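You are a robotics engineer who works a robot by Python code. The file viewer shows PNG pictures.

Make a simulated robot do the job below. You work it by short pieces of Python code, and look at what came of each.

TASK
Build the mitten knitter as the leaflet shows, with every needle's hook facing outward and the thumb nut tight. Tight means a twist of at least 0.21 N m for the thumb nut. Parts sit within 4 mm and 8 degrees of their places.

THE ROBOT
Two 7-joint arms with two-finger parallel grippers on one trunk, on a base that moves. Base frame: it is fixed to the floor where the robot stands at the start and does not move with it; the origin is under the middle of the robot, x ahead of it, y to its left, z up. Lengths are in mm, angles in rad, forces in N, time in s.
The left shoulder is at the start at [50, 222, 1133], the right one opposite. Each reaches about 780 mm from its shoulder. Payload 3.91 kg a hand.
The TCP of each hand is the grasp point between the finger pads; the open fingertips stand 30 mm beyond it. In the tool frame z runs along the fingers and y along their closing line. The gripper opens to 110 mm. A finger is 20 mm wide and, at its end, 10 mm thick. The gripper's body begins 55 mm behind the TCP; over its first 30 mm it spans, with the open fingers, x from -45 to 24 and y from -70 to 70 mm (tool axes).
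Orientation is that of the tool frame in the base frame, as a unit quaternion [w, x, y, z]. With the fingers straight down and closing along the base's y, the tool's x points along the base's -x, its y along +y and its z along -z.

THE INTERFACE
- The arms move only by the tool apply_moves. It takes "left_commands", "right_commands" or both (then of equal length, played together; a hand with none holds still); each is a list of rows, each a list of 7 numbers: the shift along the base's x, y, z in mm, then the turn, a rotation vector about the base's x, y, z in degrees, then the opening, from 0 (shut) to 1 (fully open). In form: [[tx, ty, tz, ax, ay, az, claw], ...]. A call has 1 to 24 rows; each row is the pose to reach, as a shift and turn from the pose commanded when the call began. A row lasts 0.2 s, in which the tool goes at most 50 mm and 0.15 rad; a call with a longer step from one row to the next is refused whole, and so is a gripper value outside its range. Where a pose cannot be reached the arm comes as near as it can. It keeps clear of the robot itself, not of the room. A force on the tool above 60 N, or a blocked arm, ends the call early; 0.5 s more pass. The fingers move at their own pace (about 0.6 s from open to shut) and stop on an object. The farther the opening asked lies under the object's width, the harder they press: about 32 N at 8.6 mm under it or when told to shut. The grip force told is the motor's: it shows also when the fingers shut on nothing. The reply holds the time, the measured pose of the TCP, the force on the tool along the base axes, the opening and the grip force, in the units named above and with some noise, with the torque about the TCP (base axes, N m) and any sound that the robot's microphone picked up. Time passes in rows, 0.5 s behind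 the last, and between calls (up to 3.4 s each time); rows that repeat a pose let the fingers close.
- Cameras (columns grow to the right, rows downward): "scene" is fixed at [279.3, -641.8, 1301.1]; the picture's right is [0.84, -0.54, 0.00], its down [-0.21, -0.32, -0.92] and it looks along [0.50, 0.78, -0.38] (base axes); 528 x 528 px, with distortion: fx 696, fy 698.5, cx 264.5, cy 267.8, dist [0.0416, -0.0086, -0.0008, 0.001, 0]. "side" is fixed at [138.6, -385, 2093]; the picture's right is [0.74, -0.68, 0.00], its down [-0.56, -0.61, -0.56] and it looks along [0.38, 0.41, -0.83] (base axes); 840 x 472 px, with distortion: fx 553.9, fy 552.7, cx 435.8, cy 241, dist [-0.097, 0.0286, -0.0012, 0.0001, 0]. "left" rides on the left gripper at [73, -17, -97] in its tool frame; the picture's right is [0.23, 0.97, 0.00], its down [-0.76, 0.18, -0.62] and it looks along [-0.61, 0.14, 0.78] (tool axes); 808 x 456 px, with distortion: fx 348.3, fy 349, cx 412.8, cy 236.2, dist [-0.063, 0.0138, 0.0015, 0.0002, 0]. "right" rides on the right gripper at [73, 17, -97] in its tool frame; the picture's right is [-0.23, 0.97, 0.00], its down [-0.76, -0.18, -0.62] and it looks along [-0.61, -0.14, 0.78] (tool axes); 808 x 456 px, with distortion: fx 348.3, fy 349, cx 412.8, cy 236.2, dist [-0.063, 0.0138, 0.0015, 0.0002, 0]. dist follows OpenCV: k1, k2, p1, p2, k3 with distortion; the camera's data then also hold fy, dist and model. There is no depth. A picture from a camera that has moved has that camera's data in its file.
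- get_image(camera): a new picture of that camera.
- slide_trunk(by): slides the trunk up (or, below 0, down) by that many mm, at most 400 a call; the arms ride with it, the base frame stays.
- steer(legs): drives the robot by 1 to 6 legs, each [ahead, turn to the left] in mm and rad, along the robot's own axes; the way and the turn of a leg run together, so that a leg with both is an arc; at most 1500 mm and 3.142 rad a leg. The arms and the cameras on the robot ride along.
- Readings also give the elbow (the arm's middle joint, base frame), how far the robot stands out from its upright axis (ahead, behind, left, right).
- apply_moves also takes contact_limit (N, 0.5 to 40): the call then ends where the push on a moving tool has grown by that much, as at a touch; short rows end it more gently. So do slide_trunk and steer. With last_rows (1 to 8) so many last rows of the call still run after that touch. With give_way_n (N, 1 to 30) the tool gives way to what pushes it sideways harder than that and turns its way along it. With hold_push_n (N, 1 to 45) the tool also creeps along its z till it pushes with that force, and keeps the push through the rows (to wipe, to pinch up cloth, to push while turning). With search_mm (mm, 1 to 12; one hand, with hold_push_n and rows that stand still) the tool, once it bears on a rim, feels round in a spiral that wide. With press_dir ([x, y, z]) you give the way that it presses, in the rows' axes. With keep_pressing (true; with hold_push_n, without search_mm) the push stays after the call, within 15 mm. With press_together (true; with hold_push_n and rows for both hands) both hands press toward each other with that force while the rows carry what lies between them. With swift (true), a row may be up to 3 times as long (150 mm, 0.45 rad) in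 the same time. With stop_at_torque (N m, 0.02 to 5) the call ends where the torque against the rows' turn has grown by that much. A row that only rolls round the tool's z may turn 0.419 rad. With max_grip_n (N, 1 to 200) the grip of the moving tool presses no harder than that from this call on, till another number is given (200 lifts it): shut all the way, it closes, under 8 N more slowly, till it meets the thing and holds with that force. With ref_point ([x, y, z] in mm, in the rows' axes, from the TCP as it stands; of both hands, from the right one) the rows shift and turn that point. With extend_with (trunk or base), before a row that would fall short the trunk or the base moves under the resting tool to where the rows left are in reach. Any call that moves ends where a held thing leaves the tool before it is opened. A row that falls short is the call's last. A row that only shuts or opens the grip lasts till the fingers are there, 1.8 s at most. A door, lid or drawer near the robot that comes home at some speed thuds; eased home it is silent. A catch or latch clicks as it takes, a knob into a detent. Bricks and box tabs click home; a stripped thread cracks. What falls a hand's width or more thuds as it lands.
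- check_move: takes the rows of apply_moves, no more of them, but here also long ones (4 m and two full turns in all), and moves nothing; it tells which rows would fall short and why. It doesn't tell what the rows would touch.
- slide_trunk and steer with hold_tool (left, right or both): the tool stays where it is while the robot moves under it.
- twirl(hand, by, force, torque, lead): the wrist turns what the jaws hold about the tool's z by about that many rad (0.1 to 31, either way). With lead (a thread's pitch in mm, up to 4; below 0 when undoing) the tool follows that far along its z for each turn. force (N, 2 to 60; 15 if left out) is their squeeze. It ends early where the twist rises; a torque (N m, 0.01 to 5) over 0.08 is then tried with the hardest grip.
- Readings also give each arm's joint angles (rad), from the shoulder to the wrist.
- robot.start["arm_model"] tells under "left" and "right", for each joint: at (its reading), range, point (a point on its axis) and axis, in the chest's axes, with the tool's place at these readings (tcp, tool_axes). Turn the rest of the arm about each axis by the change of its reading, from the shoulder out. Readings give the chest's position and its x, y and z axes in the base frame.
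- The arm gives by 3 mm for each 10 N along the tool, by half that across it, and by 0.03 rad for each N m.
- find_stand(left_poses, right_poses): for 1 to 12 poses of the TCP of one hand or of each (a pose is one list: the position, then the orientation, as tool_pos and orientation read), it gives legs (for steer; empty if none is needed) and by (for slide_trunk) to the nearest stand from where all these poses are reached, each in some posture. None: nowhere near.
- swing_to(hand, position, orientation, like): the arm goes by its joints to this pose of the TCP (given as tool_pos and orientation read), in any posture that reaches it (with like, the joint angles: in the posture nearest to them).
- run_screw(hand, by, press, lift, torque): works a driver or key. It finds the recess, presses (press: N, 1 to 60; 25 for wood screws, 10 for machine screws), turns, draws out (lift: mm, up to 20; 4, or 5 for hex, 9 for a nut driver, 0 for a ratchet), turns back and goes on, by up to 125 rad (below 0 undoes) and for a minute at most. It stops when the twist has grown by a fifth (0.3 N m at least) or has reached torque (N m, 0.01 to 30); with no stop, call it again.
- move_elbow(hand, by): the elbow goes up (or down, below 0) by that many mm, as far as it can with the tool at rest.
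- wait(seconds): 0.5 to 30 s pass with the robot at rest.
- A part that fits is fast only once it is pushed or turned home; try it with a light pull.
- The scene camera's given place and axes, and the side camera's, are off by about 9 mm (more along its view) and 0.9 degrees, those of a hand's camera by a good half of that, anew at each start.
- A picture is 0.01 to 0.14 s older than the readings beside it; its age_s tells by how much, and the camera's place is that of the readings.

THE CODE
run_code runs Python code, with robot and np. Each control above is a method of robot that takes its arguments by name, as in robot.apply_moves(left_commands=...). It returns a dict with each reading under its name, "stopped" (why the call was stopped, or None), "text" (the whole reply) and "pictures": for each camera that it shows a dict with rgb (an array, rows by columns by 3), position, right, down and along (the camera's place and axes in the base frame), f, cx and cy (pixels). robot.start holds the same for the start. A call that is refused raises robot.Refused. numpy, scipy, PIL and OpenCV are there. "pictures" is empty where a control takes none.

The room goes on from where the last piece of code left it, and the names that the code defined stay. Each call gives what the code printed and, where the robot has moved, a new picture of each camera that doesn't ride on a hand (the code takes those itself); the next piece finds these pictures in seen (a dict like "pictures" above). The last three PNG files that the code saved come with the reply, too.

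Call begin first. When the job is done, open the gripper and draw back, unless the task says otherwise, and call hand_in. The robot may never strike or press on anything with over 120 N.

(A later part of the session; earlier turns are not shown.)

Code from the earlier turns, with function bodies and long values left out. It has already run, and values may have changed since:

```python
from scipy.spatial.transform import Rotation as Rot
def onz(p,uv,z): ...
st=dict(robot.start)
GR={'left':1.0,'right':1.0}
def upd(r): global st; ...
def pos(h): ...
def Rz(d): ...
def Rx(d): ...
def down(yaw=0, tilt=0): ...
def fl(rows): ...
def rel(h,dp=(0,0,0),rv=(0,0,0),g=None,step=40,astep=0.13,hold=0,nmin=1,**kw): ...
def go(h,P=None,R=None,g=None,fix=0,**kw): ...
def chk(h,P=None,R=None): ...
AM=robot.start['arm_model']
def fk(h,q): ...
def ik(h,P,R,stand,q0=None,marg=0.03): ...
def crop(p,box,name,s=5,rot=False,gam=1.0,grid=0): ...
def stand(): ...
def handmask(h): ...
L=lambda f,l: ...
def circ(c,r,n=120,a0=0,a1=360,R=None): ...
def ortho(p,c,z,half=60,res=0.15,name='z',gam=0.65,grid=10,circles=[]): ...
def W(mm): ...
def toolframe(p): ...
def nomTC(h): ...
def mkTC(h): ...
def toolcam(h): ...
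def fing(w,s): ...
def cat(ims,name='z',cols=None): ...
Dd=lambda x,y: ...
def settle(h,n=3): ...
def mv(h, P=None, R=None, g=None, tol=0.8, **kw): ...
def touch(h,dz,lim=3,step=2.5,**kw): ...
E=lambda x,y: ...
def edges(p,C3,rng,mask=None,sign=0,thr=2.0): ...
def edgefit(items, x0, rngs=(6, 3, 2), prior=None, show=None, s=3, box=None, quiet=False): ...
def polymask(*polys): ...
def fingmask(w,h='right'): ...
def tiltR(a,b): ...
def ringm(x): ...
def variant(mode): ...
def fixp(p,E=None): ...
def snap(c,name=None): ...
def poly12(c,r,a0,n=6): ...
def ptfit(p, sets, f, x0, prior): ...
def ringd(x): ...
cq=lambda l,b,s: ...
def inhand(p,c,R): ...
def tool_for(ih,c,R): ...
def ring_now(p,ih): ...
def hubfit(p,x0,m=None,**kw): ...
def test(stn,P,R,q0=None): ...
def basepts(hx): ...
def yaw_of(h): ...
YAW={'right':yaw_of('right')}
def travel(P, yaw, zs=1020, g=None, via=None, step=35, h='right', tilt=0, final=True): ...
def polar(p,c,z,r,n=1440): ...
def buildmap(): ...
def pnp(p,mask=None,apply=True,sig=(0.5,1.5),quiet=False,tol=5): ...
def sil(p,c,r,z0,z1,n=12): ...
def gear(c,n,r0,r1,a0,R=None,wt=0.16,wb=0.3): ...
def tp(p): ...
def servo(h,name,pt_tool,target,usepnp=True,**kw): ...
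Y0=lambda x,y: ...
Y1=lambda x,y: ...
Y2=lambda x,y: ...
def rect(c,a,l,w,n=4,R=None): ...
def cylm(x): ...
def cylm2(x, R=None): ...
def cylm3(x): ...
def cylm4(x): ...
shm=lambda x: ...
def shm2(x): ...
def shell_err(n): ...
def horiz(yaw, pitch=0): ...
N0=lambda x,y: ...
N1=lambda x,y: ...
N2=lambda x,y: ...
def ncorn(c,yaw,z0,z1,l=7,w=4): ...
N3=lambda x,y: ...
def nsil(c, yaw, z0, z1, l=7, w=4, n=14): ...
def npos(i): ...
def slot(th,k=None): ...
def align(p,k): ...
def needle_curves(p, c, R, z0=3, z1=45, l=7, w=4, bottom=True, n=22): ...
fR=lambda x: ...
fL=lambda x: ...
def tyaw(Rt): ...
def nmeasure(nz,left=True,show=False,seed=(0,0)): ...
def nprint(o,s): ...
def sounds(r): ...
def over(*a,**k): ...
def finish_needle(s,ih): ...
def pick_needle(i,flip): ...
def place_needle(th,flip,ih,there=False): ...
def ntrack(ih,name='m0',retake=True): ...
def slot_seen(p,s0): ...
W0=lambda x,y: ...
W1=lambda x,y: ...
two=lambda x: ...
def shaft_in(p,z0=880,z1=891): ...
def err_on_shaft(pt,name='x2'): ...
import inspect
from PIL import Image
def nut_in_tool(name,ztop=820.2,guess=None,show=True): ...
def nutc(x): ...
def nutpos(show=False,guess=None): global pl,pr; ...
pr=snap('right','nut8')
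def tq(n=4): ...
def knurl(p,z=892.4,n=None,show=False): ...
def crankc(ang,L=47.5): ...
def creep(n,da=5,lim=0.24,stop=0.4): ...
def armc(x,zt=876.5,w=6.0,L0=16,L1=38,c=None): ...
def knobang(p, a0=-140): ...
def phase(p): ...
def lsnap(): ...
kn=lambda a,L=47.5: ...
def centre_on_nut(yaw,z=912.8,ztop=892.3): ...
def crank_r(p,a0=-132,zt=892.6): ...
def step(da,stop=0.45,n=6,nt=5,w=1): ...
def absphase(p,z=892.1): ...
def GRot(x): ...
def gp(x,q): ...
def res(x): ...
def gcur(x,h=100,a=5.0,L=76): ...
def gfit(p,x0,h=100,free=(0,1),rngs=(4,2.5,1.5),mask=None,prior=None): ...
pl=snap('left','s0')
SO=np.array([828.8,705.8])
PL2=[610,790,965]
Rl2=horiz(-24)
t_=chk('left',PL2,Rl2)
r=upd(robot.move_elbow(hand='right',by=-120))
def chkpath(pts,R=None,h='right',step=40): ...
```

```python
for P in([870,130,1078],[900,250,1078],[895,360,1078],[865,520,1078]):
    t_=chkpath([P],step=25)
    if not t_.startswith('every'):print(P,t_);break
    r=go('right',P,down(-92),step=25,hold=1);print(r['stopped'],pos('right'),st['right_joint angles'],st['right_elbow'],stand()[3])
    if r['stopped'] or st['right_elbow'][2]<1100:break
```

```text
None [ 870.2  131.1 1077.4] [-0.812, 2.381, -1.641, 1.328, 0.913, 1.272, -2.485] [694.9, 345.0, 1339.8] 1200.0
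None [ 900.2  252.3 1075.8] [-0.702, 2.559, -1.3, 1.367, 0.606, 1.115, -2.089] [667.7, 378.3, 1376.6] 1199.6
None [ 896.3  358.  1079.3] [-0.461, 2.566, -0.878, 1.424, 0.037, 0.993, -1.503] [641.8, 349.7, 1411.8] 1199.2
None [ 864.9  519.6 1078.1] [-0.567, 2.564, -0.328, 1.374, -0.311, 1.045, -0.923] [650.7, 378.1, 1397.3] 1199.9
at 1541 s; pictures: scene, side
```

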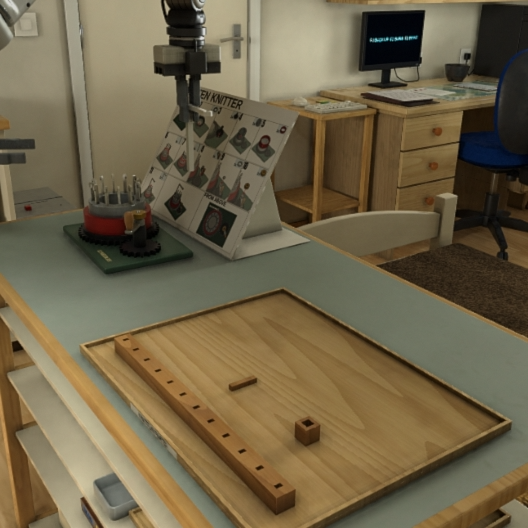

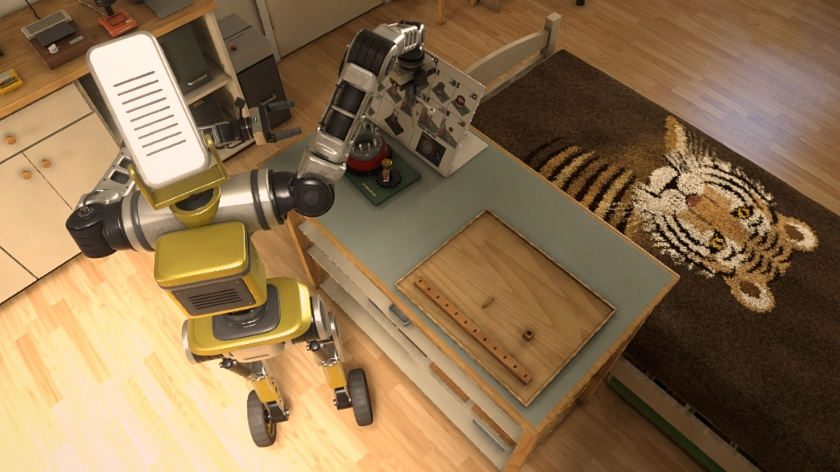

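```python
t_=chkpath([[*SO,1078],[*SO,925]],step=20);print(t_)
if t_.startswith('every'):
    r=go('right',[*SO,1078],down(-92),step=25,hold=3);print(r['stopped'],pos('right'),st['right_joint angles'],st['right_elbow'],stand()[3])
    pr=snap('right','s1');pl=snap('left','s2');pnp(pl,handmask('left'),sig=(3,5))
    Image.fromarray(pr['rgb']).resize((1616,912),Image.BICUBIC).save('a.png')
    Image.fromarray(pl['rgb']).resize((1616,912),Image.BICUBIC).save('b.png')
```

```text
right hand would fall short: row 13, 14, 15, 16, 17, 18 (row 13: joint 1, 2 at its end (1 is at the shoulder); short by 7.0 mm and 0.0 rad; another posture of the arm reaches the last pose; with extend_with the robot looks for a place from which the rows are in reach)
at 1541 s; pictures: scene, side
```

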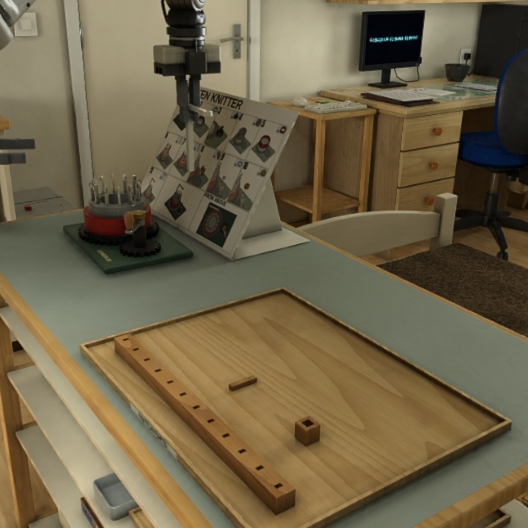

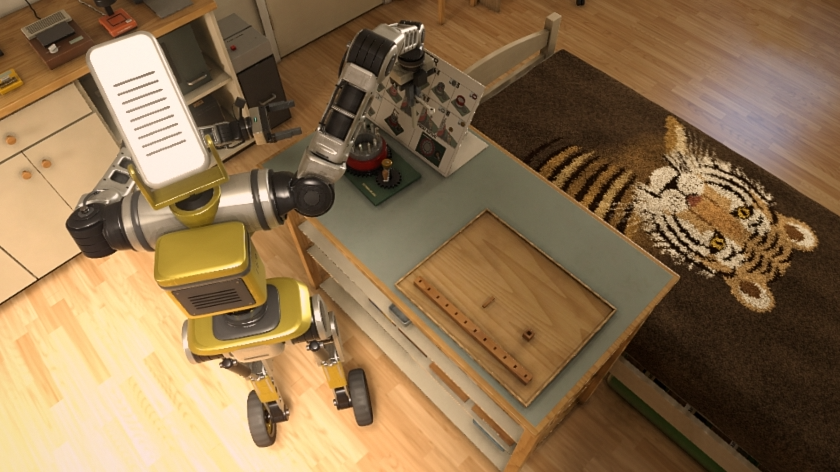

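```python
print(np.array(AM['right']['range']).round(2).tolist())
def nullpath(q0,sgn,n=60,h='right',dq=0.12):
    q=np.array(q0,float);p0,r0,_=fk(h,q);out=[];rg=np.array(AM[h]['range']);prev=None
    def err(q):
        p,r,_=fk(h,q);return np.r_[p-p0,200*Rot.from_matrix(r@r0.T).as_rotvec()]
    for i in range(n):
        J=np.array([(err(q+1e-5*e)-err(q))/1e-5 for e in np.eye(7)]).T
        v=np.linalg.svd(J)[2][-1]
        if prev is None: v=v*np.sign(v[4])*sgn
        elif v@prev<0:v=-v
        prev=v;q=q+dq*v
        for k in range(3):q=q-np.linalg.pinv(J)@err(q)
        out.append((q.copy(),bool(((q>rg[:,0])&(q<rg[:,1])).all()),fk(h,q)[2]))
    return out
x,y,hd,z=stand()
for sgn in(1,-1):
    print(sgn)
    for q,ok,el in nullpath(st['right_joint angles'],sgn,40)[::3]:
        el=np.array(el);e=el[3] if el.ndim==2 else el
        print(q.round(2),ok,(Rz(hd).apply(e)+[x,y,z]).round())
```

```text
[[-1.15, 2.97], [-0.4, 2.57], [-2.57, 2.57], [0.03, 2.51], [-2.86, 2.86], [-2.01, 2.01], [-3.0, 3.0]]
1
[-0.59  2.61 -0.38  1.37 -0.23  1.03 -0.98] False [ 646.  389. 1400.]
[-0.65  2.73 -0.52  1.37  0.02  1.02 -1.14] False [ 631.  422. 1403.]
[-0.73  2.84 -0.66  1.37  0.28  1.04 -1.3 ] False [ 617.  456. 1398.]
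[-0.83  2.95 -0.81  1.37  0.52  1.1  -1.45] False [ 604.  490. 1385.]
[-0.94  3.04 -0.98  1.37  0.76  1.18 -1.59] False [ 594.  521. 1364.]
[-1.08  3.11 -1.16  1.37  0.98  1.3  -1.69] False [ 587.  549. 1334.]
[-1.22  3.16 -1.35  1.37  1.18  1.44 -1.77] False [ 583.  570. 1297.]
[-1.38  3.18 -1.55  1.37  1.38  1.6  -1.82] False [ 584.  582. 1256.]
[-1.54  3.17 -1.76  1.37  1.57  1.76 -1.83] False [ 590.  584. 1214.]
[-1.69  3.12 -1.95  1.37  1.77  1.92 -1.82] False [ 600.  577. 1173.]
[-1.82  3.05 -2.14  1.37  1.98  2.08 -1.76] False [ 613.  561. 1136.]
[-1.94  2.96 -2.31  1.37  2.21  2.21 -1.67] False [ 627.  537. 1107.]
[-2.04  2.86 -2.46  1.37  2.46  2.31 -1.55] False [ 642.  510. 1086.]
[-2.12  2.76 -2.59  1.37  2.72  2.38 -1.4 ] False [ 657.  482. 1073.]
-1
[-0.55  2.52 -0.28  1.37 -0.39  1.06 -0.87] True [ 657.  367. 1393.]
[-0.51  2.38 -0.12  1.37 -0.63  1.13 -0.73] True [ 673.  336. 1376.]
[-0.51  2.23  0.05  1.37 -0.86  1.24 -0.61] True [ 689.  309. 1351.]
[-0.55  2.09  0.27  1.37 -1.06  1.36 -0.52] True [ 702.  289. 1320.]
[-0.65  1.98  0.52  1.37 -1.22  1.47 -0.47] True [ 712.  278. 1290.]
[-0.81  1.9   0.79  1.37 -1.34  1.57 -0.44] True [ 718.  273. 1265.]
[-1.01  1.86  1.07  1.37 -1.43  1.64 -0.42] True [ 722.  272. 1246.]
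[-1.22  1.84  1.34  1.37 -1.5   1.71 -0.42] False [ 724.  273. 1229.]
[-1.43  1.83  1.62  1.37 -1.57  1.76 -0.41] False [ 725.  275. 1214.]
[-1.64  1.84  1.89  1.37 -1.64  1.82 -0.42] False [ 726.  278. 1199.]
[-1.85  1.87  2.17  1.37 -1.72  1.89 -0.42] False [ 727.  283. 1183.]
[-2.03  1.92  2.44  1.37 -1.82  1.97 -0.44] False [ 726.  292. 1163.]
[-2.17  2.01  2.71  1.37 -1.97  2.07 -0.48] False [ 724.  306. 1139.]
[-2.26  2.13  2.94  1.37 -2.16  2.18 -0.55] False [ 718.  328. 1113.]
at 1541 s; pictures: none, as the robot has not moved
```

```python
rg=np.array(AM['right']['range'])
for tz in(1200,1140,1100,1070):
    q=np.array([-0.55,2.2,0.1,1.37,-0.9,1.25,-0.6]);s=''
    for zz in(1078,1000,930):
        q,er=ik('right',[*SO,zz],down(-92),(x,y,hd,tz),q,0.01)
        pa_=nullpath(q,1,30,dq=0.08)[::-1]+nullpath(q,-1,30,dq=0.08)
        mg=[np.minimum(a-rg[:,0],rg[:,1]-a).min() for a,_,_ in pa_];k=int(np.argmax(mg))
        s+=f' z{zz}: er{er:.1f} margin {mg[k]:.2f} q{pa_[k][0].round(1).tolist()} |'
    print(tz,s)
```

```text
1200  z1078: er0.0 margin 0.03 q[-1.1, 2.5, 0.7, 0.9, -0.9, 1.4, -0.4] | z1000: er8.5 margin -0.00 q[-1.2, 2.5, 0.6, 1.0, -0.8, 1.2, -0.4] | z930: er32.3 margin -0.00 q[-1.2, 2.5, 0.4, 1.2, -0.8, 0.9, -0.4] |
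1140  z1078: er0.0 margin 0.03 q[-1.1, 2.5, 1.0, 0.7, -1.1, 1.6, -0.4] | z1000: er0.0 margin 0.02 q[-1.1, 2.5, 0.7, 0.9, -0.9, 1.4, -0.4] | z930: er11.1 margin -0.00 q[-1.2, 2.5, 0.5, 1.0, -0.8, 1.1, -0.4] |
1100  z1078: er1.7 margin 0.00 q[-1.1, 2.6, 1.1, 0.6, -1.2, 1.8, -0.5] | z1000: er0.0 margin 0.03 q[-1.1, 2.5, 0.8, 0.8, -1.0, 1.5, -0.4] | z930: er2.0 margin -0.01 q[-1.2, 2.5, 0.6, 0.9, -0.9, 1.3, -0.4] |
1070  z1078: er7.7 margin 0.01 q[-1.1, 2.6, 1.3, 0.6, -1.4, 1.8, -0.5] | z1000: er0.0 margin 0.03 q[-1.1, 2.5, 1.0, 0.8, -1.1, 1.6, -0.4] | z930: er0.0 margin 0.02 q[-1.1, 2.5, 0.7, 0.9, -0.9, 1.4, -0.4] |
at 1541 s; pictures: none, as the robot has not moved
```

```python
x,y,hd,z=stand()
def wfk(q):
    p,r,_=fk('right',q);R=Rz(hd).as_matrix();return R@p+[x,y,z],R@r
def sim(qa,qb):
    out=[]
    for s in np.linspace(0,1,11):
        p,r=wfk(qa+(qb-qa)*s);out.append(np.r_[p,p+r@[0,0,123],np.degrees(np.arccos(-r[2,2]))])
    return np.array(out)
qc=np.array(st['right_joint angles'])
for P in([860,380,1100],[830,330,1100],[800,280,1100]):
    qa=qc.copy()
    for s in np.linspace(0,1,8): qa,er=ik('right',pos('right')+(np.array(P)-pos('right'))*s,down(-92),(x,y,hd,z),qa,0.01)
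    print(P,'er',round(er,1))
    for q,ok,_ in nullpath(qa,-1,60)[::5]:print('   ',q.round(2),ok)
```

```text
[860, 380, 1100] er 0.0
    [-0.11  2.45 -0.67  1.59 -0.52  1.05 -1.05] True
    [ 0.12  2.22 -0.56  1.59 -0.89  1.24 -0.81] True
    [ 0.43  1.96 -0.52  1.59 -1.22  1.51 -0.66] True
    [ 0.86  1.78 -0.71  1.59 -1.43  1.72 -0.6 ] True
    [ 1.32  1.71 -1.06  1.59 -1.53  1.83 -0.59] True
    [ 1.77  1.69 -1.45  1.59 -1.59  1.89 -0.59] True
    [ 2.22  1.7  -1.84  1.59 -1.65  1.95 -0.59] True
    [ 2.67  1.73 -2.21  1.59 -1.72  2.02 -0.6 ] False
    [ 3.13  1.83 -2.52  1.59 -1.87  2.16 -0.64] False
    [ 3.49  2.03 -2.62  1.59 -2.19  2.38 -0.78] False
    [ 3.71  2.22 -2.58  1.59 -2.62  2.53 -1.04] False
    [ 3.86  2.37 -2.51  1.59 -3.06  2.59 -1.37] False
[830, 330, 1100] er 0.0
    [ 0.07  2.51 -0.86  1.74 -0.54  1.   -1.11] True
    [ 0.36  2.31 -0.8   1.74 -0.9   1.2  -0.86] True
    [ 0.72  2.1  -0.84  1.74 -1.19  1.47 -0.71] True
    [ 1.17  1.96 -1.03  1.74 -1.39  1.71 -0.64] True
    [ 1.63  1.89 -1.32  1.74 -1.53  1.89 -0.62] True
    [ 2.1   1.87 -1.64  1.74 -1.65  2.03 -0.62] False
    [ 2.57  1.91 -1.95  1.74 -1.79  2.18 -0.65] False
    [ 3.02  2.   -2.2   1.74 -2.01  2.37 -0.73] False
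    [ 3.37  2.14 -2.32  1.74 -2.35  2.55 -0.94] False
    [ 3.59  2.27 -2.34  1.74 -2.78  2.66 -1.25] False
    [ 3.76  2.38 -2.33  1.74 -3.22  2.68 -1.6 ] False
    [ 3.92  2.49 -2.29  1.74 -3.66  2.63 -1.95] False
[800, 280, 1100] er 0.0
    [ 0.32  2.53 -1.02  1.86 -0.71  1.03 -1.1 ] True
    [ 0.67  2.36 -1.    1.86 -1.03  1.28 -0.87] True
    [ 1.07  2.2  -1.07  1.86 -1.27  1.57 -0.74] True
    [ 1.53  2.09 -1.25  1.86 -1.46  1.84 -0.69] True
    [ 1.99  2.04 -1.48  1.86 -1.63  2.07 -0.68] False
    [ 2.46  2.05 -1.73  1.86 -1.81  2.29 -0.72] False
    [ 2.89  2.11 -1.94  1.86 -2.06  2.5  -0.84] False
    [ 3.23  2.2  -2.07  1.86 -2.42  2.67 -1.09] False
    [ 3.45  2.28 -2.12  1.86 -2.84  2.75 -1.42] False
    [ 3.62  2.35 -2.14  1.86 -3.28  2.76 -1.79] False
    [ 3.79  2.43 -2.14  1.86 -3.72  2.7  -2.15] False
    [ 4.02  2.54 -2.12  1.86 -4.14  2.55 -2.46] False
at 1541 s; pictures: none, as the robot has not moved
```

```python
P=[850,365,1085];t_=chkpath([P],step=25);print(t_)
assert t_.startswith('every')
r=go('right',P,down(-92),step=25,hold=1);print(r['stopped'],pos('right'),st['right_joint angles'],st['right_elbow'])
r=upd(robot.move_elbow(hand='right',by=-60));sounds(r);print(r['stopped'],st['right_joint angles'],st['right_elbow'],pos('right'))
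if st['right_joint angles'][4]<-0.5:
    r=upd(robot.move_elbow(hand='right',by=float(1195-st['right_elbow'][2])));sounds(r);print(r['stopped'],st['right_joint angles'],st['right_elbow'],pos('right'),st['right_gripper_width'])
    print(chkpath([[845,520,1078],[*SO,1078],[*SO,925]],step=25))
```

```text
every row is in reach
None [ 849.   364.2 1085.5] [0.047, 2.349, -0.693, 1.656, -0.716, 1.075, -0.934] [627.4, 227.4, 1396.8]
None [0.344, 2.117, -0.649, 1.656, -1.065, 1.311, -0.73] [643.9, 173.4, 1340.0] [ 849.1  364.  1086. ]
None [1.518, 1.772, -1.262, 1.649, -1.539, 1.829, -0.593] [668.3, 150.5, 1201.4] [ 848.8  363.3 1085.5] 8.7
every row is in reach
at 1547 s; pictures: scene, side
```

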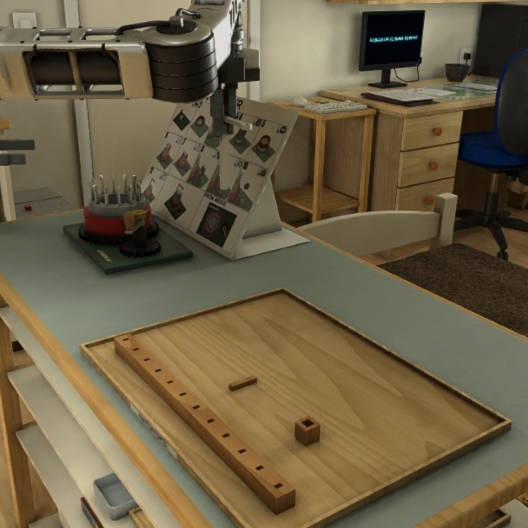

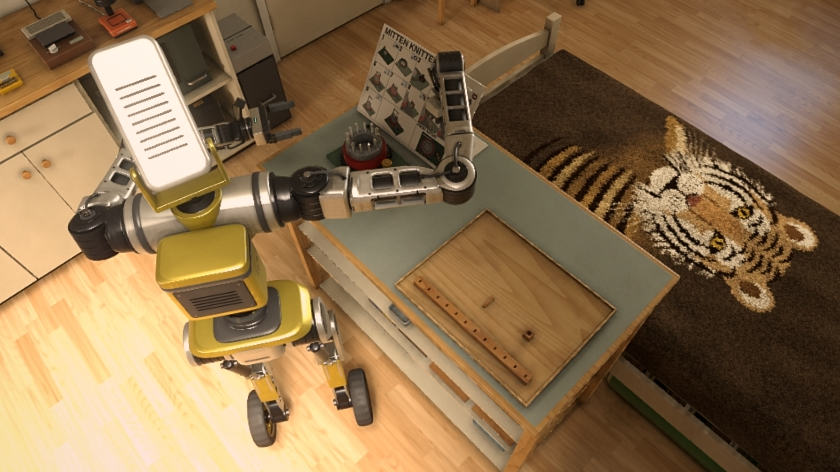

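```python
for P in([848,520,1078],[838,706,1078],[*SO,1078]):
    r=go('right',P,down(-92),step=25,hold=1);print(r['stopped'],pos('right'),st['right_elbow'])
    assert not r['stopped']
r=go('right',[*SO,998],down(-92),step=12,hold=3,contact_limit=3);print(r['stopped'],pos('right'),st['right_joint angles'],st['right_gripper_width'])
pr=snap('right','s1');pl=snap('left','s2');pnp(pl,handmask('left'),sig=(3,5))
try:pnp(pr,sig=(2,3))
except Exception as e:print('pnp right',e)
Image.fromarray(pr['rgb']).resize((1616,912),Image.BICUBIC).save('a.png')
Image.fromarray(pl['rgb']).resize((1616,912),Image.BICUBIC).save('b.png')
```

```text
None [ 850.3  521.5 1077.9] [725.4, 269.3, 1195.3]
None [ 836.7  708.2 1078.7] [699.9, 459.6, 1212.9]
None [ 827.5  704.6 1077.9] [705.7, 452.3, 1210.8]
None [830.2 706.1 997.9] [1.422, 0.714, -1.292, 0.866, -1.778, 1.637, -0.349] 8.7
pnp n 146 / 163 med 0.33 shift [ 1.4   1.29 -0.22] mrad [ 0.74 -1.35 -1.04]
pnp n 62 / 96 med 0.54 shift [ 0.23  0.22 -0.48] mrad [-1.37 -1.39 -0.77]
at 1556 s; pictures: scene, side, a.png, b.png
```

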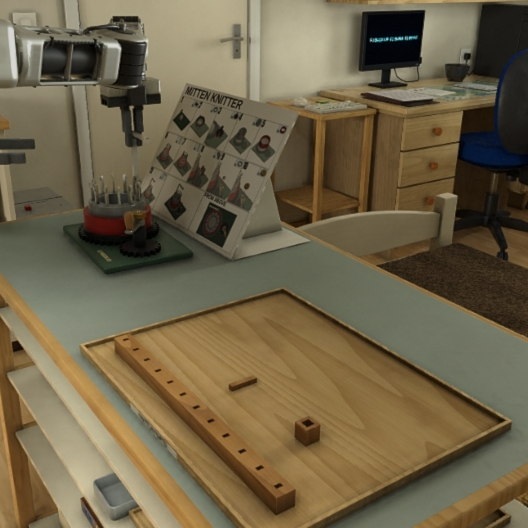

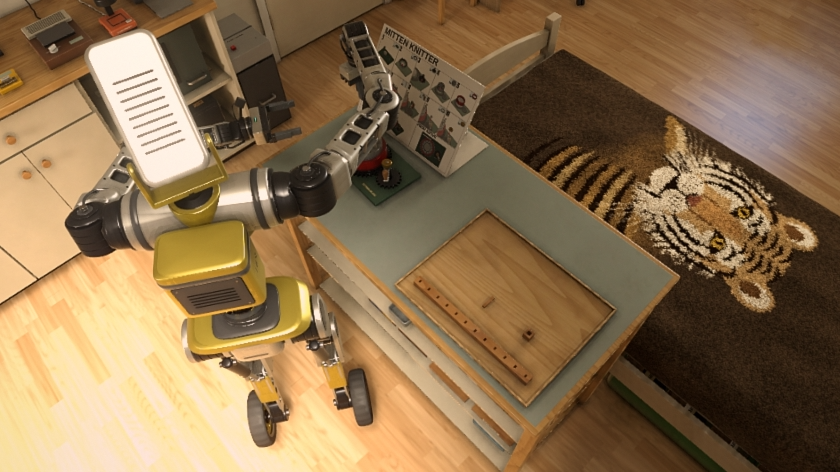

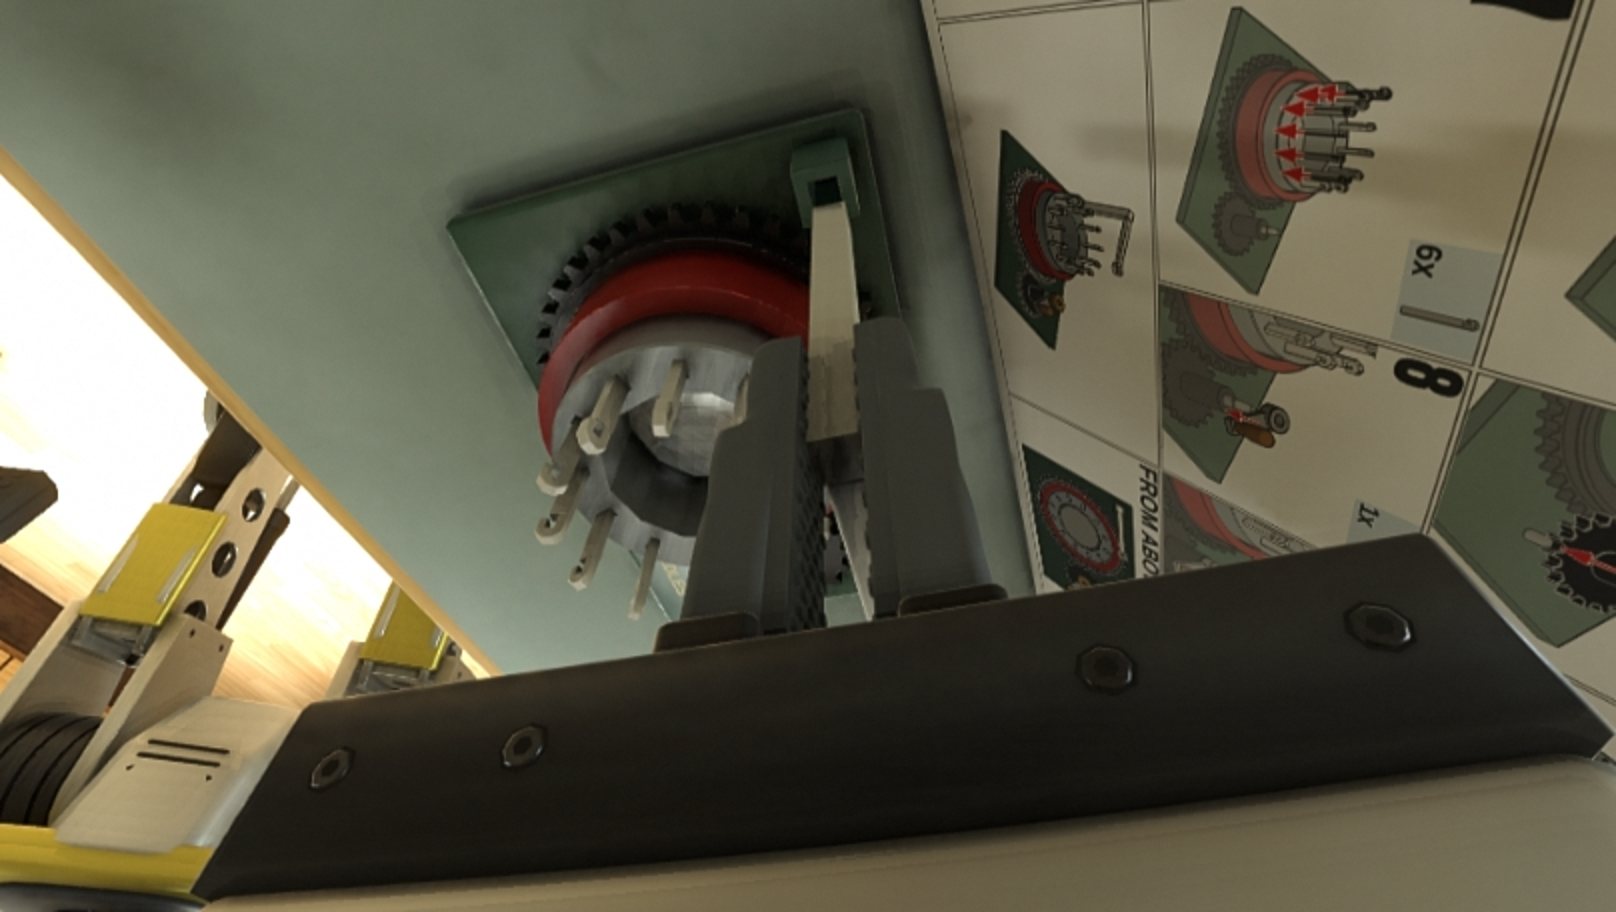

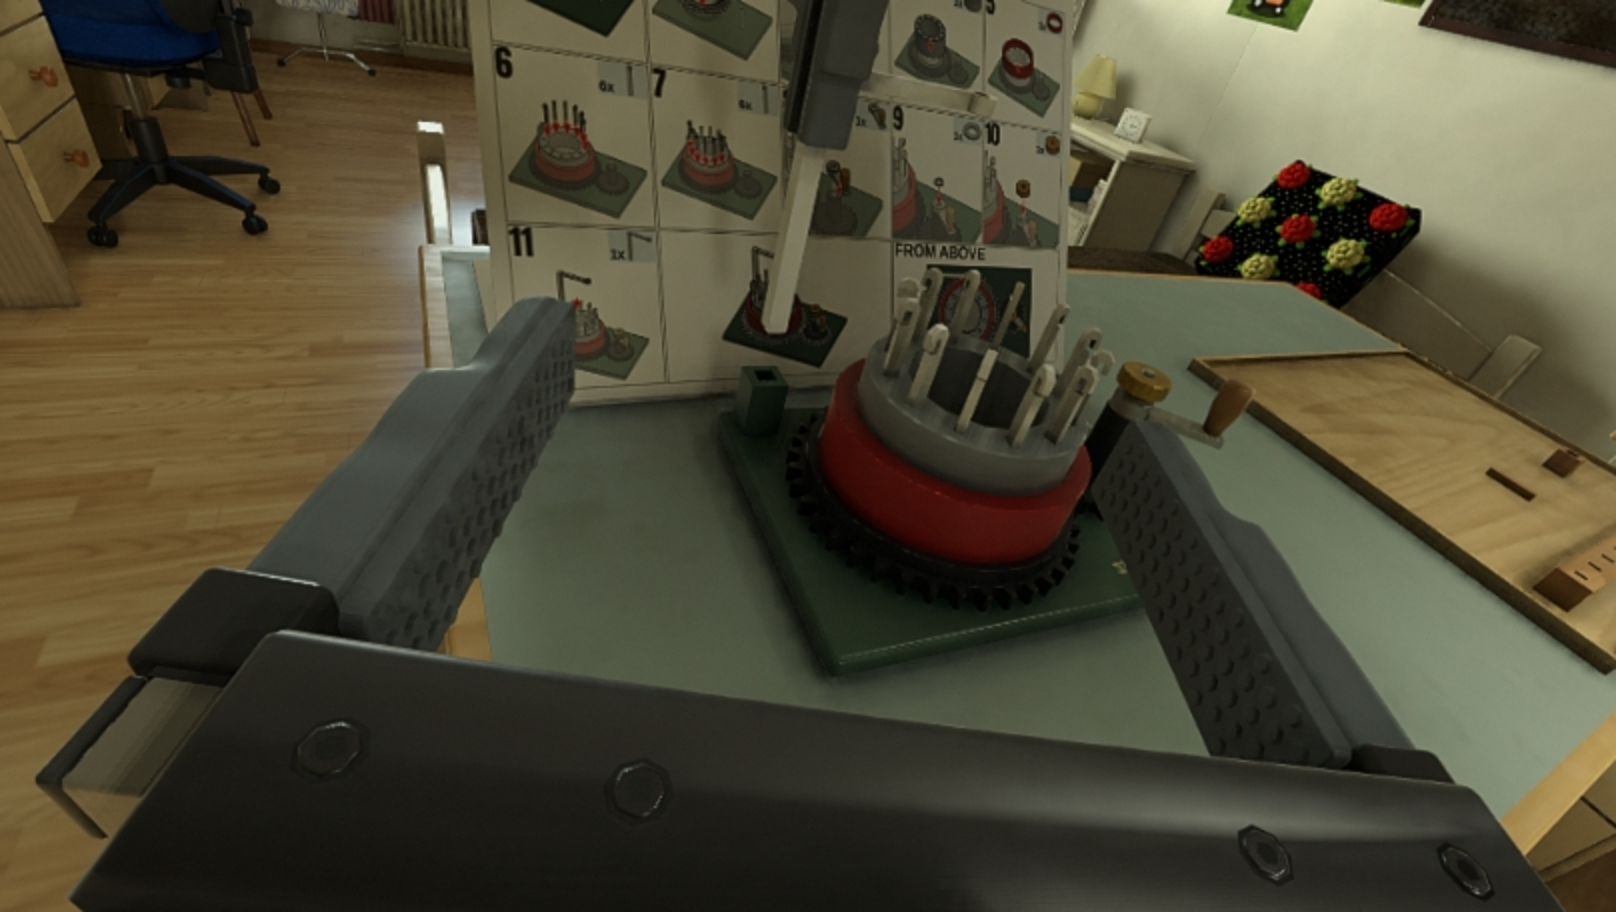

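```python
def sq(c,a,yaw=-2,R=None):
    R=Rz(yaw) if R is None else R;P=np.array([[-a,-a,0],[a,-a,0],[a,a,0],[-a,a,0],[-a,-a,0]],float)
    return [np.array(c)+R.apply(np.linspace(P[i],P[i+1],6)) for i in range(4)]
t,Rt=toolframe(pr)
GB=np.array([0.45,-0.1,122.6])
b=t+Rt.apply(GB);print(b,Rt.apply([0,0,1]).round(4).tolist(),np.degrees(np.arctan2(*(-Rt.apply([1,0,0]))[1::-1])))
def post(b,Rt,L=80,a=5):
    return [np.array(b)+Rt.apply(np.linspace([sx*a,sy*a,0],[sx*a,sy*a,-L],14)) for sx in(1,-1) for sy in(1,-1)]
cv=sq([*SO,850],5.4)+sq([*SO,850],10)+sq(b,5,R=Rt)+post(b,Rt)
cat([crop(pr,(385,60,445,140),None,8,gam=0.6,grid=10),over(pr,cv,(385,60,445,140),8,None),crop(pl,(360,130,420,225),None,8,gam=0.6,grid=10),over(pl,cv,(360,130,420,225),8,None)],'z')
```

```text
[830.97 706.66 875.1 ] [0.0014, -0.0047, -1.0] -92.09894985536722
at 1556 s; pictures: z.png
```

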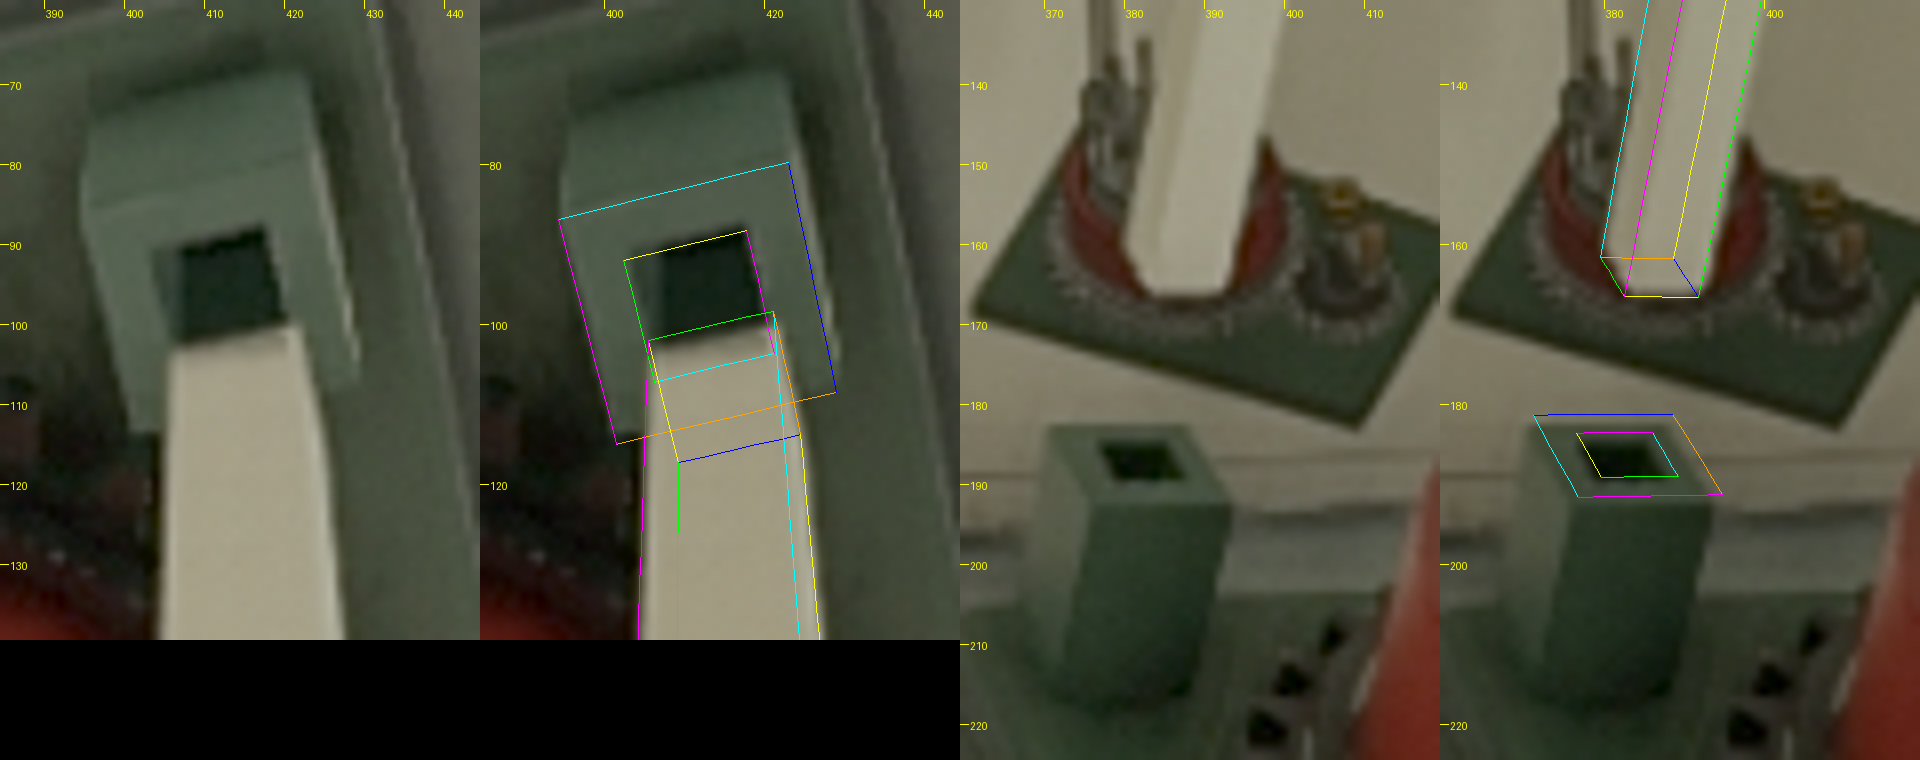

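```python
def fit_socket(pr,pl,x0):
    # sq edges: 0: -y side, 1: +x side, 2: +y side, 3: -x side
    fr=lambda x:[sq(x[:3],x[4],x[3])[k][1:-1] for k in(2,)]+[sq(x[:3],x[4],x[3])[1][3:-1]]+[sq(x[:3],x[5],x[3])[k][1:-1] for k in(1,3)]
    flf=lambda x:[sq(x[:3],x[4],x[3])[k][1:-1] for k in(0,1,2,3)]+[sq(x[:3],x[5],x[3])[k][1:-1] for k in(0,1,3)]
    return edgefit([(pr,fr,None),(pl,flf,None)],x0,rngs=(2.2,1.6,1.2),prior=(2,2,2,0.3,0.5,0.5))
def fit_post(pr,pl,b0,Rt):
    # tool axes: +x toward the right camera, +y = world +x
    def fr(x):
        P=post(x,Rt,80);return [P[1][1:],P[2][2:],x+Rt.apply(np.linspace([5,-4,0],[5,4,0],8))]
    def flf(x):
        P=post(x,Rt,14);return [P[0][2:],P[3][2:],x+Rt.apply(np.linspace([4,-5,0],[-4,-5,0],8))]
    return edgefit([(pr,fr,None),(pl,flf,None)],b0,rngs=(2.2,1.6,1.2),prior=(2,2,2))
S=fit_socket(pr,pl,[828.8,706.5,849,-2,5.3,10]);B=fit_post(pr,pl,b+[0,-0.6,0],Rt)
GB=Rt.inv().apply(B-t);print('post end in tool',GB,'offset',S[:3]-B)
cv=sq(S[:3],S[4],S[3])+sq(S[:3],S[5],S[3])+sq(B,5,R=Rt)+post(B,Rt)
cat([over(pr,cv,(385,60,445,140),10,None),over(pl,cv,(360,130,420,225),10,None)],'z')
```

```text
fit [829.36 706.38 848.62  -2.     4.86  10.55] n 42 med px 0.13
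fit [830.98 705.91 875.66] n 63 med px 0.2
post end in tool [ -0.3   -0.06 122.05] offset [ -1.62   0.47 -27.04]
at 1556 s; pictures: z.png
```

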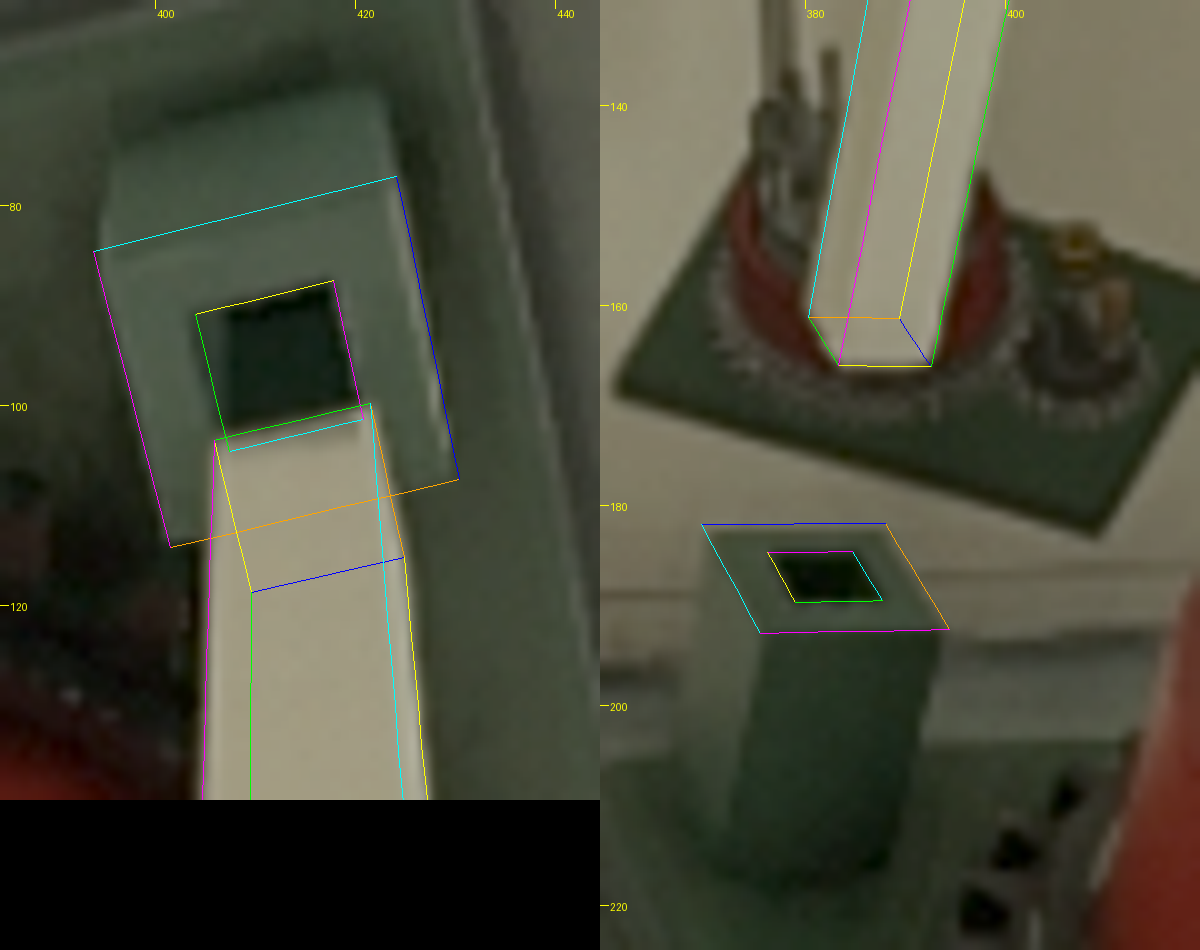

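```python
GT=np.array([0.45,-0.17,-3.0]);ax=(GB-GT)/np.linalg.norm(GB-GT)
Rp=Rot.from_rotvec(np.cross([0,0,1],ax))   # post frame in the tool frame
Rgoal=down(-92)*Rp.inv()
def look2(show=True):
    global pr,pl,S,B,t,Rt
    pr=snap('right','s1');pl=snap('left','s2');pnp(pl,handmask('left'),sig=(3,5),quiet=True);pnp(pr,sig=(2,3),quiet=True)
    t,Rt=toolframe(pr);b=t+Rt.apply(GB)
    print('post end',b,'axis',(Rt*Rp).apply([0,0,1]).round(4).tolist())
    return b
def show2(b):
    cv=sq(S[:3],5.2,S[3])+sq(S[:3],10.2,S[3])+sq(b,5,R=Rt)[1:2]
    cat([crop(pr,(385,65,445,135),None,8,gam=0.6,grid=10),over(pr,cv,(385,65,445,135),8,None),crop(pl,(360,155,410,225),None,8,gam=0.6,grid=10),over(pl,cv+post(b,Rt),(360,155,410,225),8,None)],'z')
d=(S[:3]+[0,0,6]-Rgoal.apply(GB))-t
r=rel('right',d,(Rgoal*Rt.inv()).as_rotvec(),step=4,hold=3,contact_limit=3);print(r['stopped'])
b=look2();B=fit_post(pr,pl,b,Rt);print('offset',S[:3]-B);show2(B)
```

```text
None
post end [829.59 705.55 854.08] axis [-0.0012, 0.002, -1.0]
fit [829.66 705.78 854.21] n 62 med px 0.15
offset [-0.3  0.6 -5.6]
at 1558 s; pictures: scene, side, z.png
```

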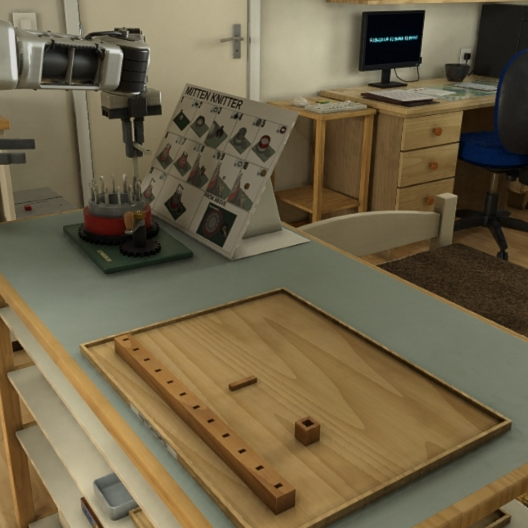

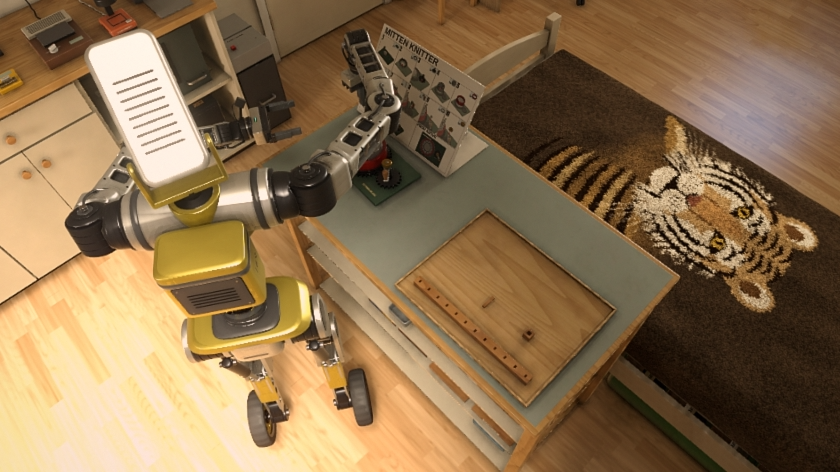

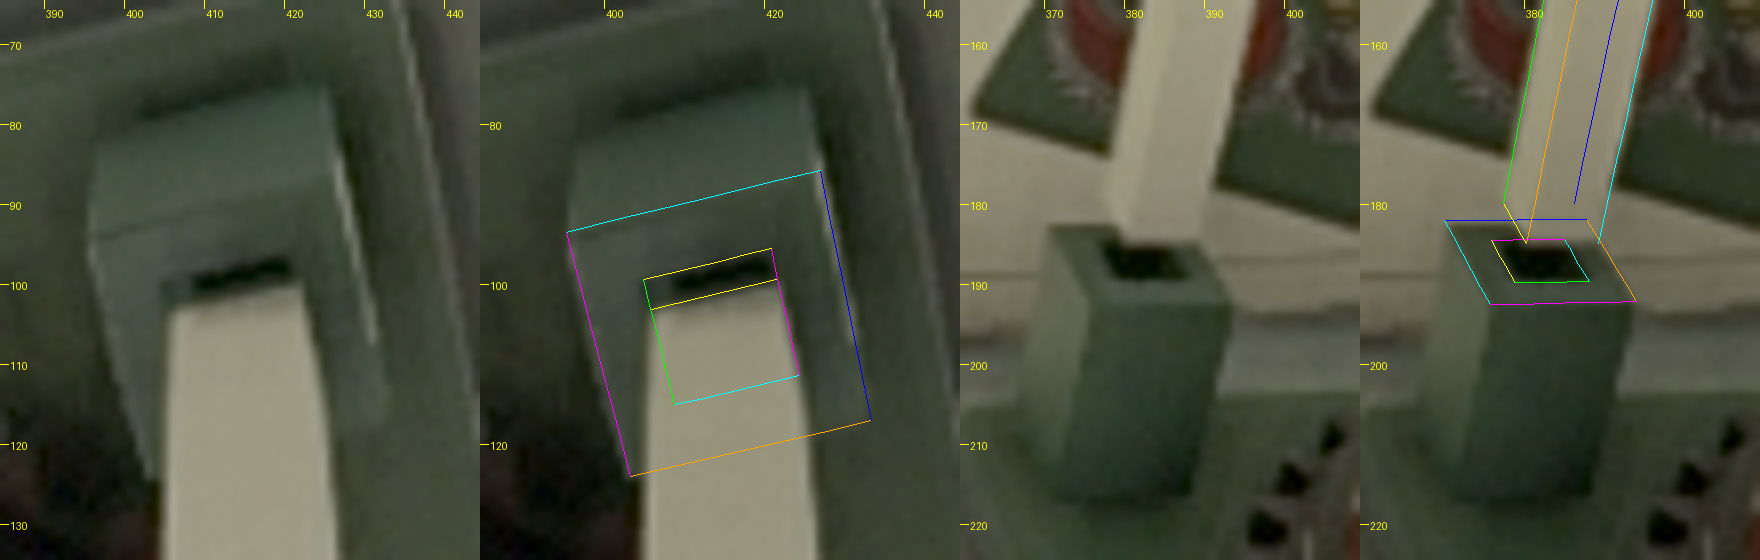

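```python
e=S[:3]-B
r=rel('right',(e[0]*0.7,e[1]*0.7,-3),step=1.5,hold=3,contact_limit=3);print(r['stopped'])
b=look2();B=fit_post(pr,pl,b,Rt);print('offset',S[:3]-B)
e=S[:3]-B
if np.abs(e[:2]).max()>0.45:
    r=rel('right',(e[0]*0.6,e[1]*0.6,0),hold=3);b=look2();B=fit_post(pr,pl,b,Rt);print('offset',S[:3]-B)
r=touch('right',-12,lim=3,step=1);print(r['stopped'],st['right_wrist_force'],st['right_torque'],pos('right'))
b=look2();show2(b)
```

```text
None
post end [828.82 706.05 850.91] axis [-0.0006, 0.003, -1.0]
fit [828.88 706.26 851.64] n 62 med px 0.12
offset [ 0.48  0.12 -3.02]
post end [828.9  705.99 851.02] axis [-0.0013, 0.0023, -1.0]
fit [828.98 706.26 851.71] n 62 med px 0.14
offset [ 0.38  0.12 -3.09]
None [0.3, 0.0, -1.1] [0.02, 0.01, 0.0] [828.7 705.9 960.8]
post end [828.9  705.84 839.  ] axis [-0.0007, 0.002, -1.0]
at 1562 s; pictures: scene, side, z.png
```

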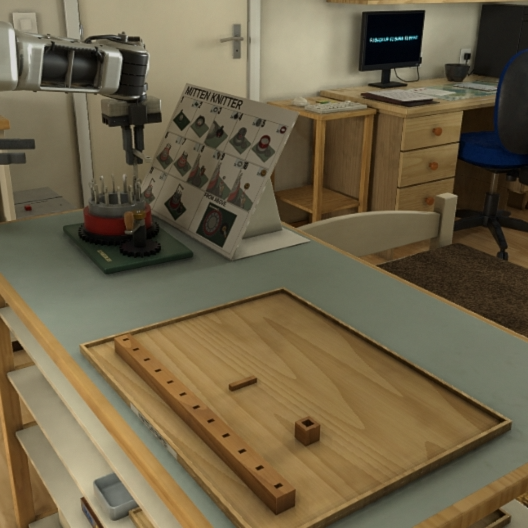

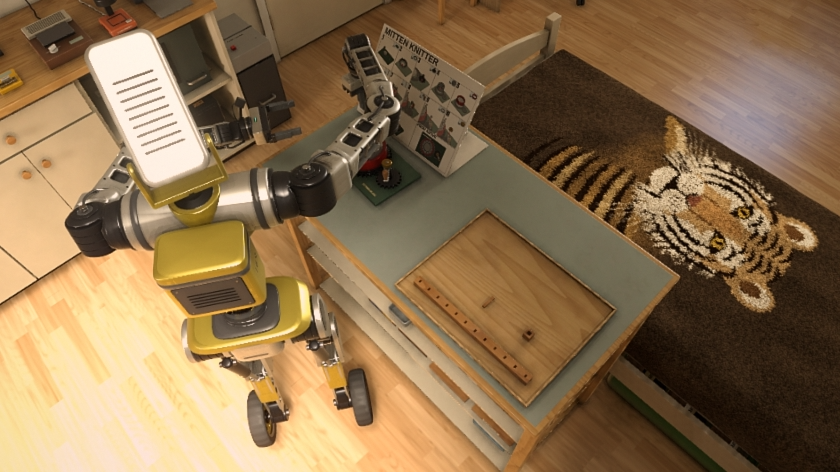

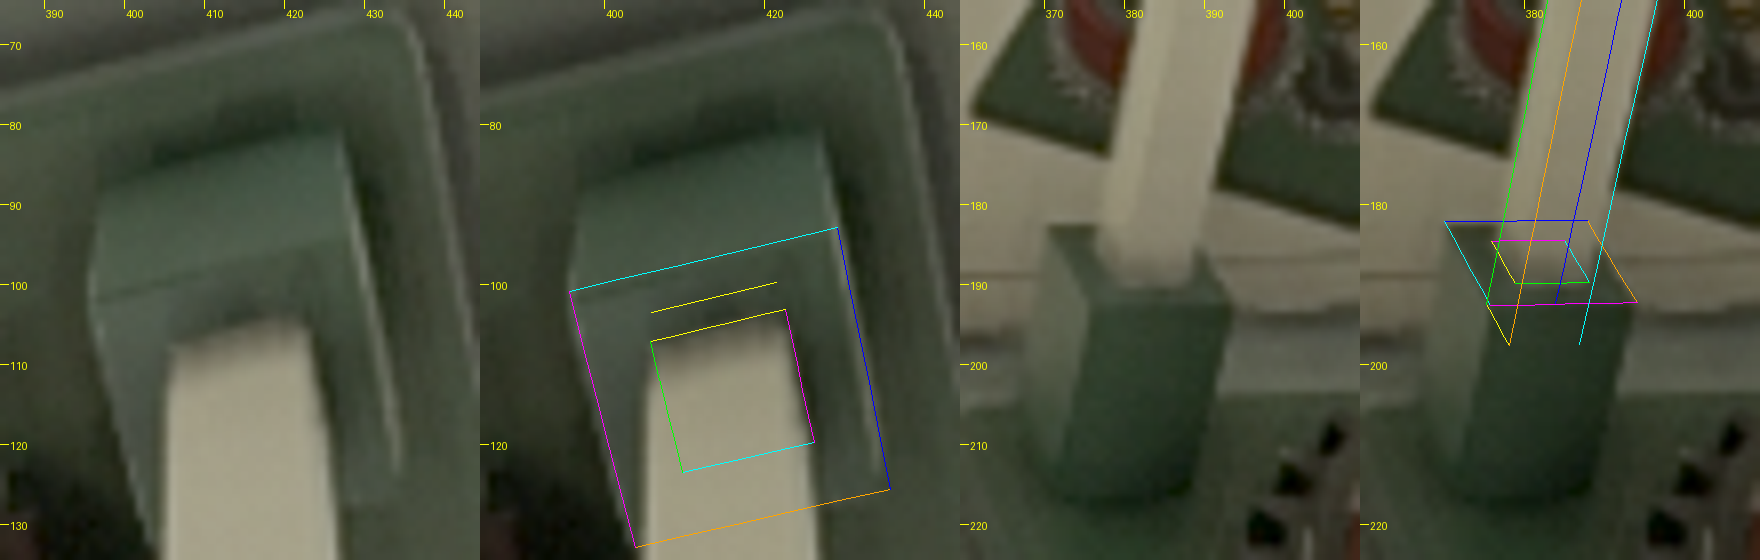

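```python
r=touch('right',-34,lim=4,step=1.6);print(r['stopped'],st['right_wrist_force'],st['right_torque'],pos('right'))
r=upd(robot.wait(seconds=1));print(st['right_mean force'],st['right_torque'])
b=look2()
Image.fromarray(pl['rgb']).crop((300,20,640,280)).resize((1360,1040),Image.BICUBIC).save('a.png')
print('plate top from corner',onz(pl,np.array([417,332.]),812),onz(pl,np.array([417,332.]),818))
```

```text
stopped in row 17 (right hand): the force on the tool changed by as much as was asked; the commanded pose now lies on the row's line, as far along as the tool got [0.5, 0.8, -0.3] [0.01, 0.01, 0.02] [829.2 705.8 939.5]
[0.04, 0.45, 0.2] [0.03, -0.03, 0.0]
post end [829.36 706.01 816.89] axis [-0.0014, 0.0019, -1.0]
plate top from corner [673.95 726.97 812.  ] [670.38 730.22 818.  ]
at 1567 s; pictures: scene, side, a.png
```

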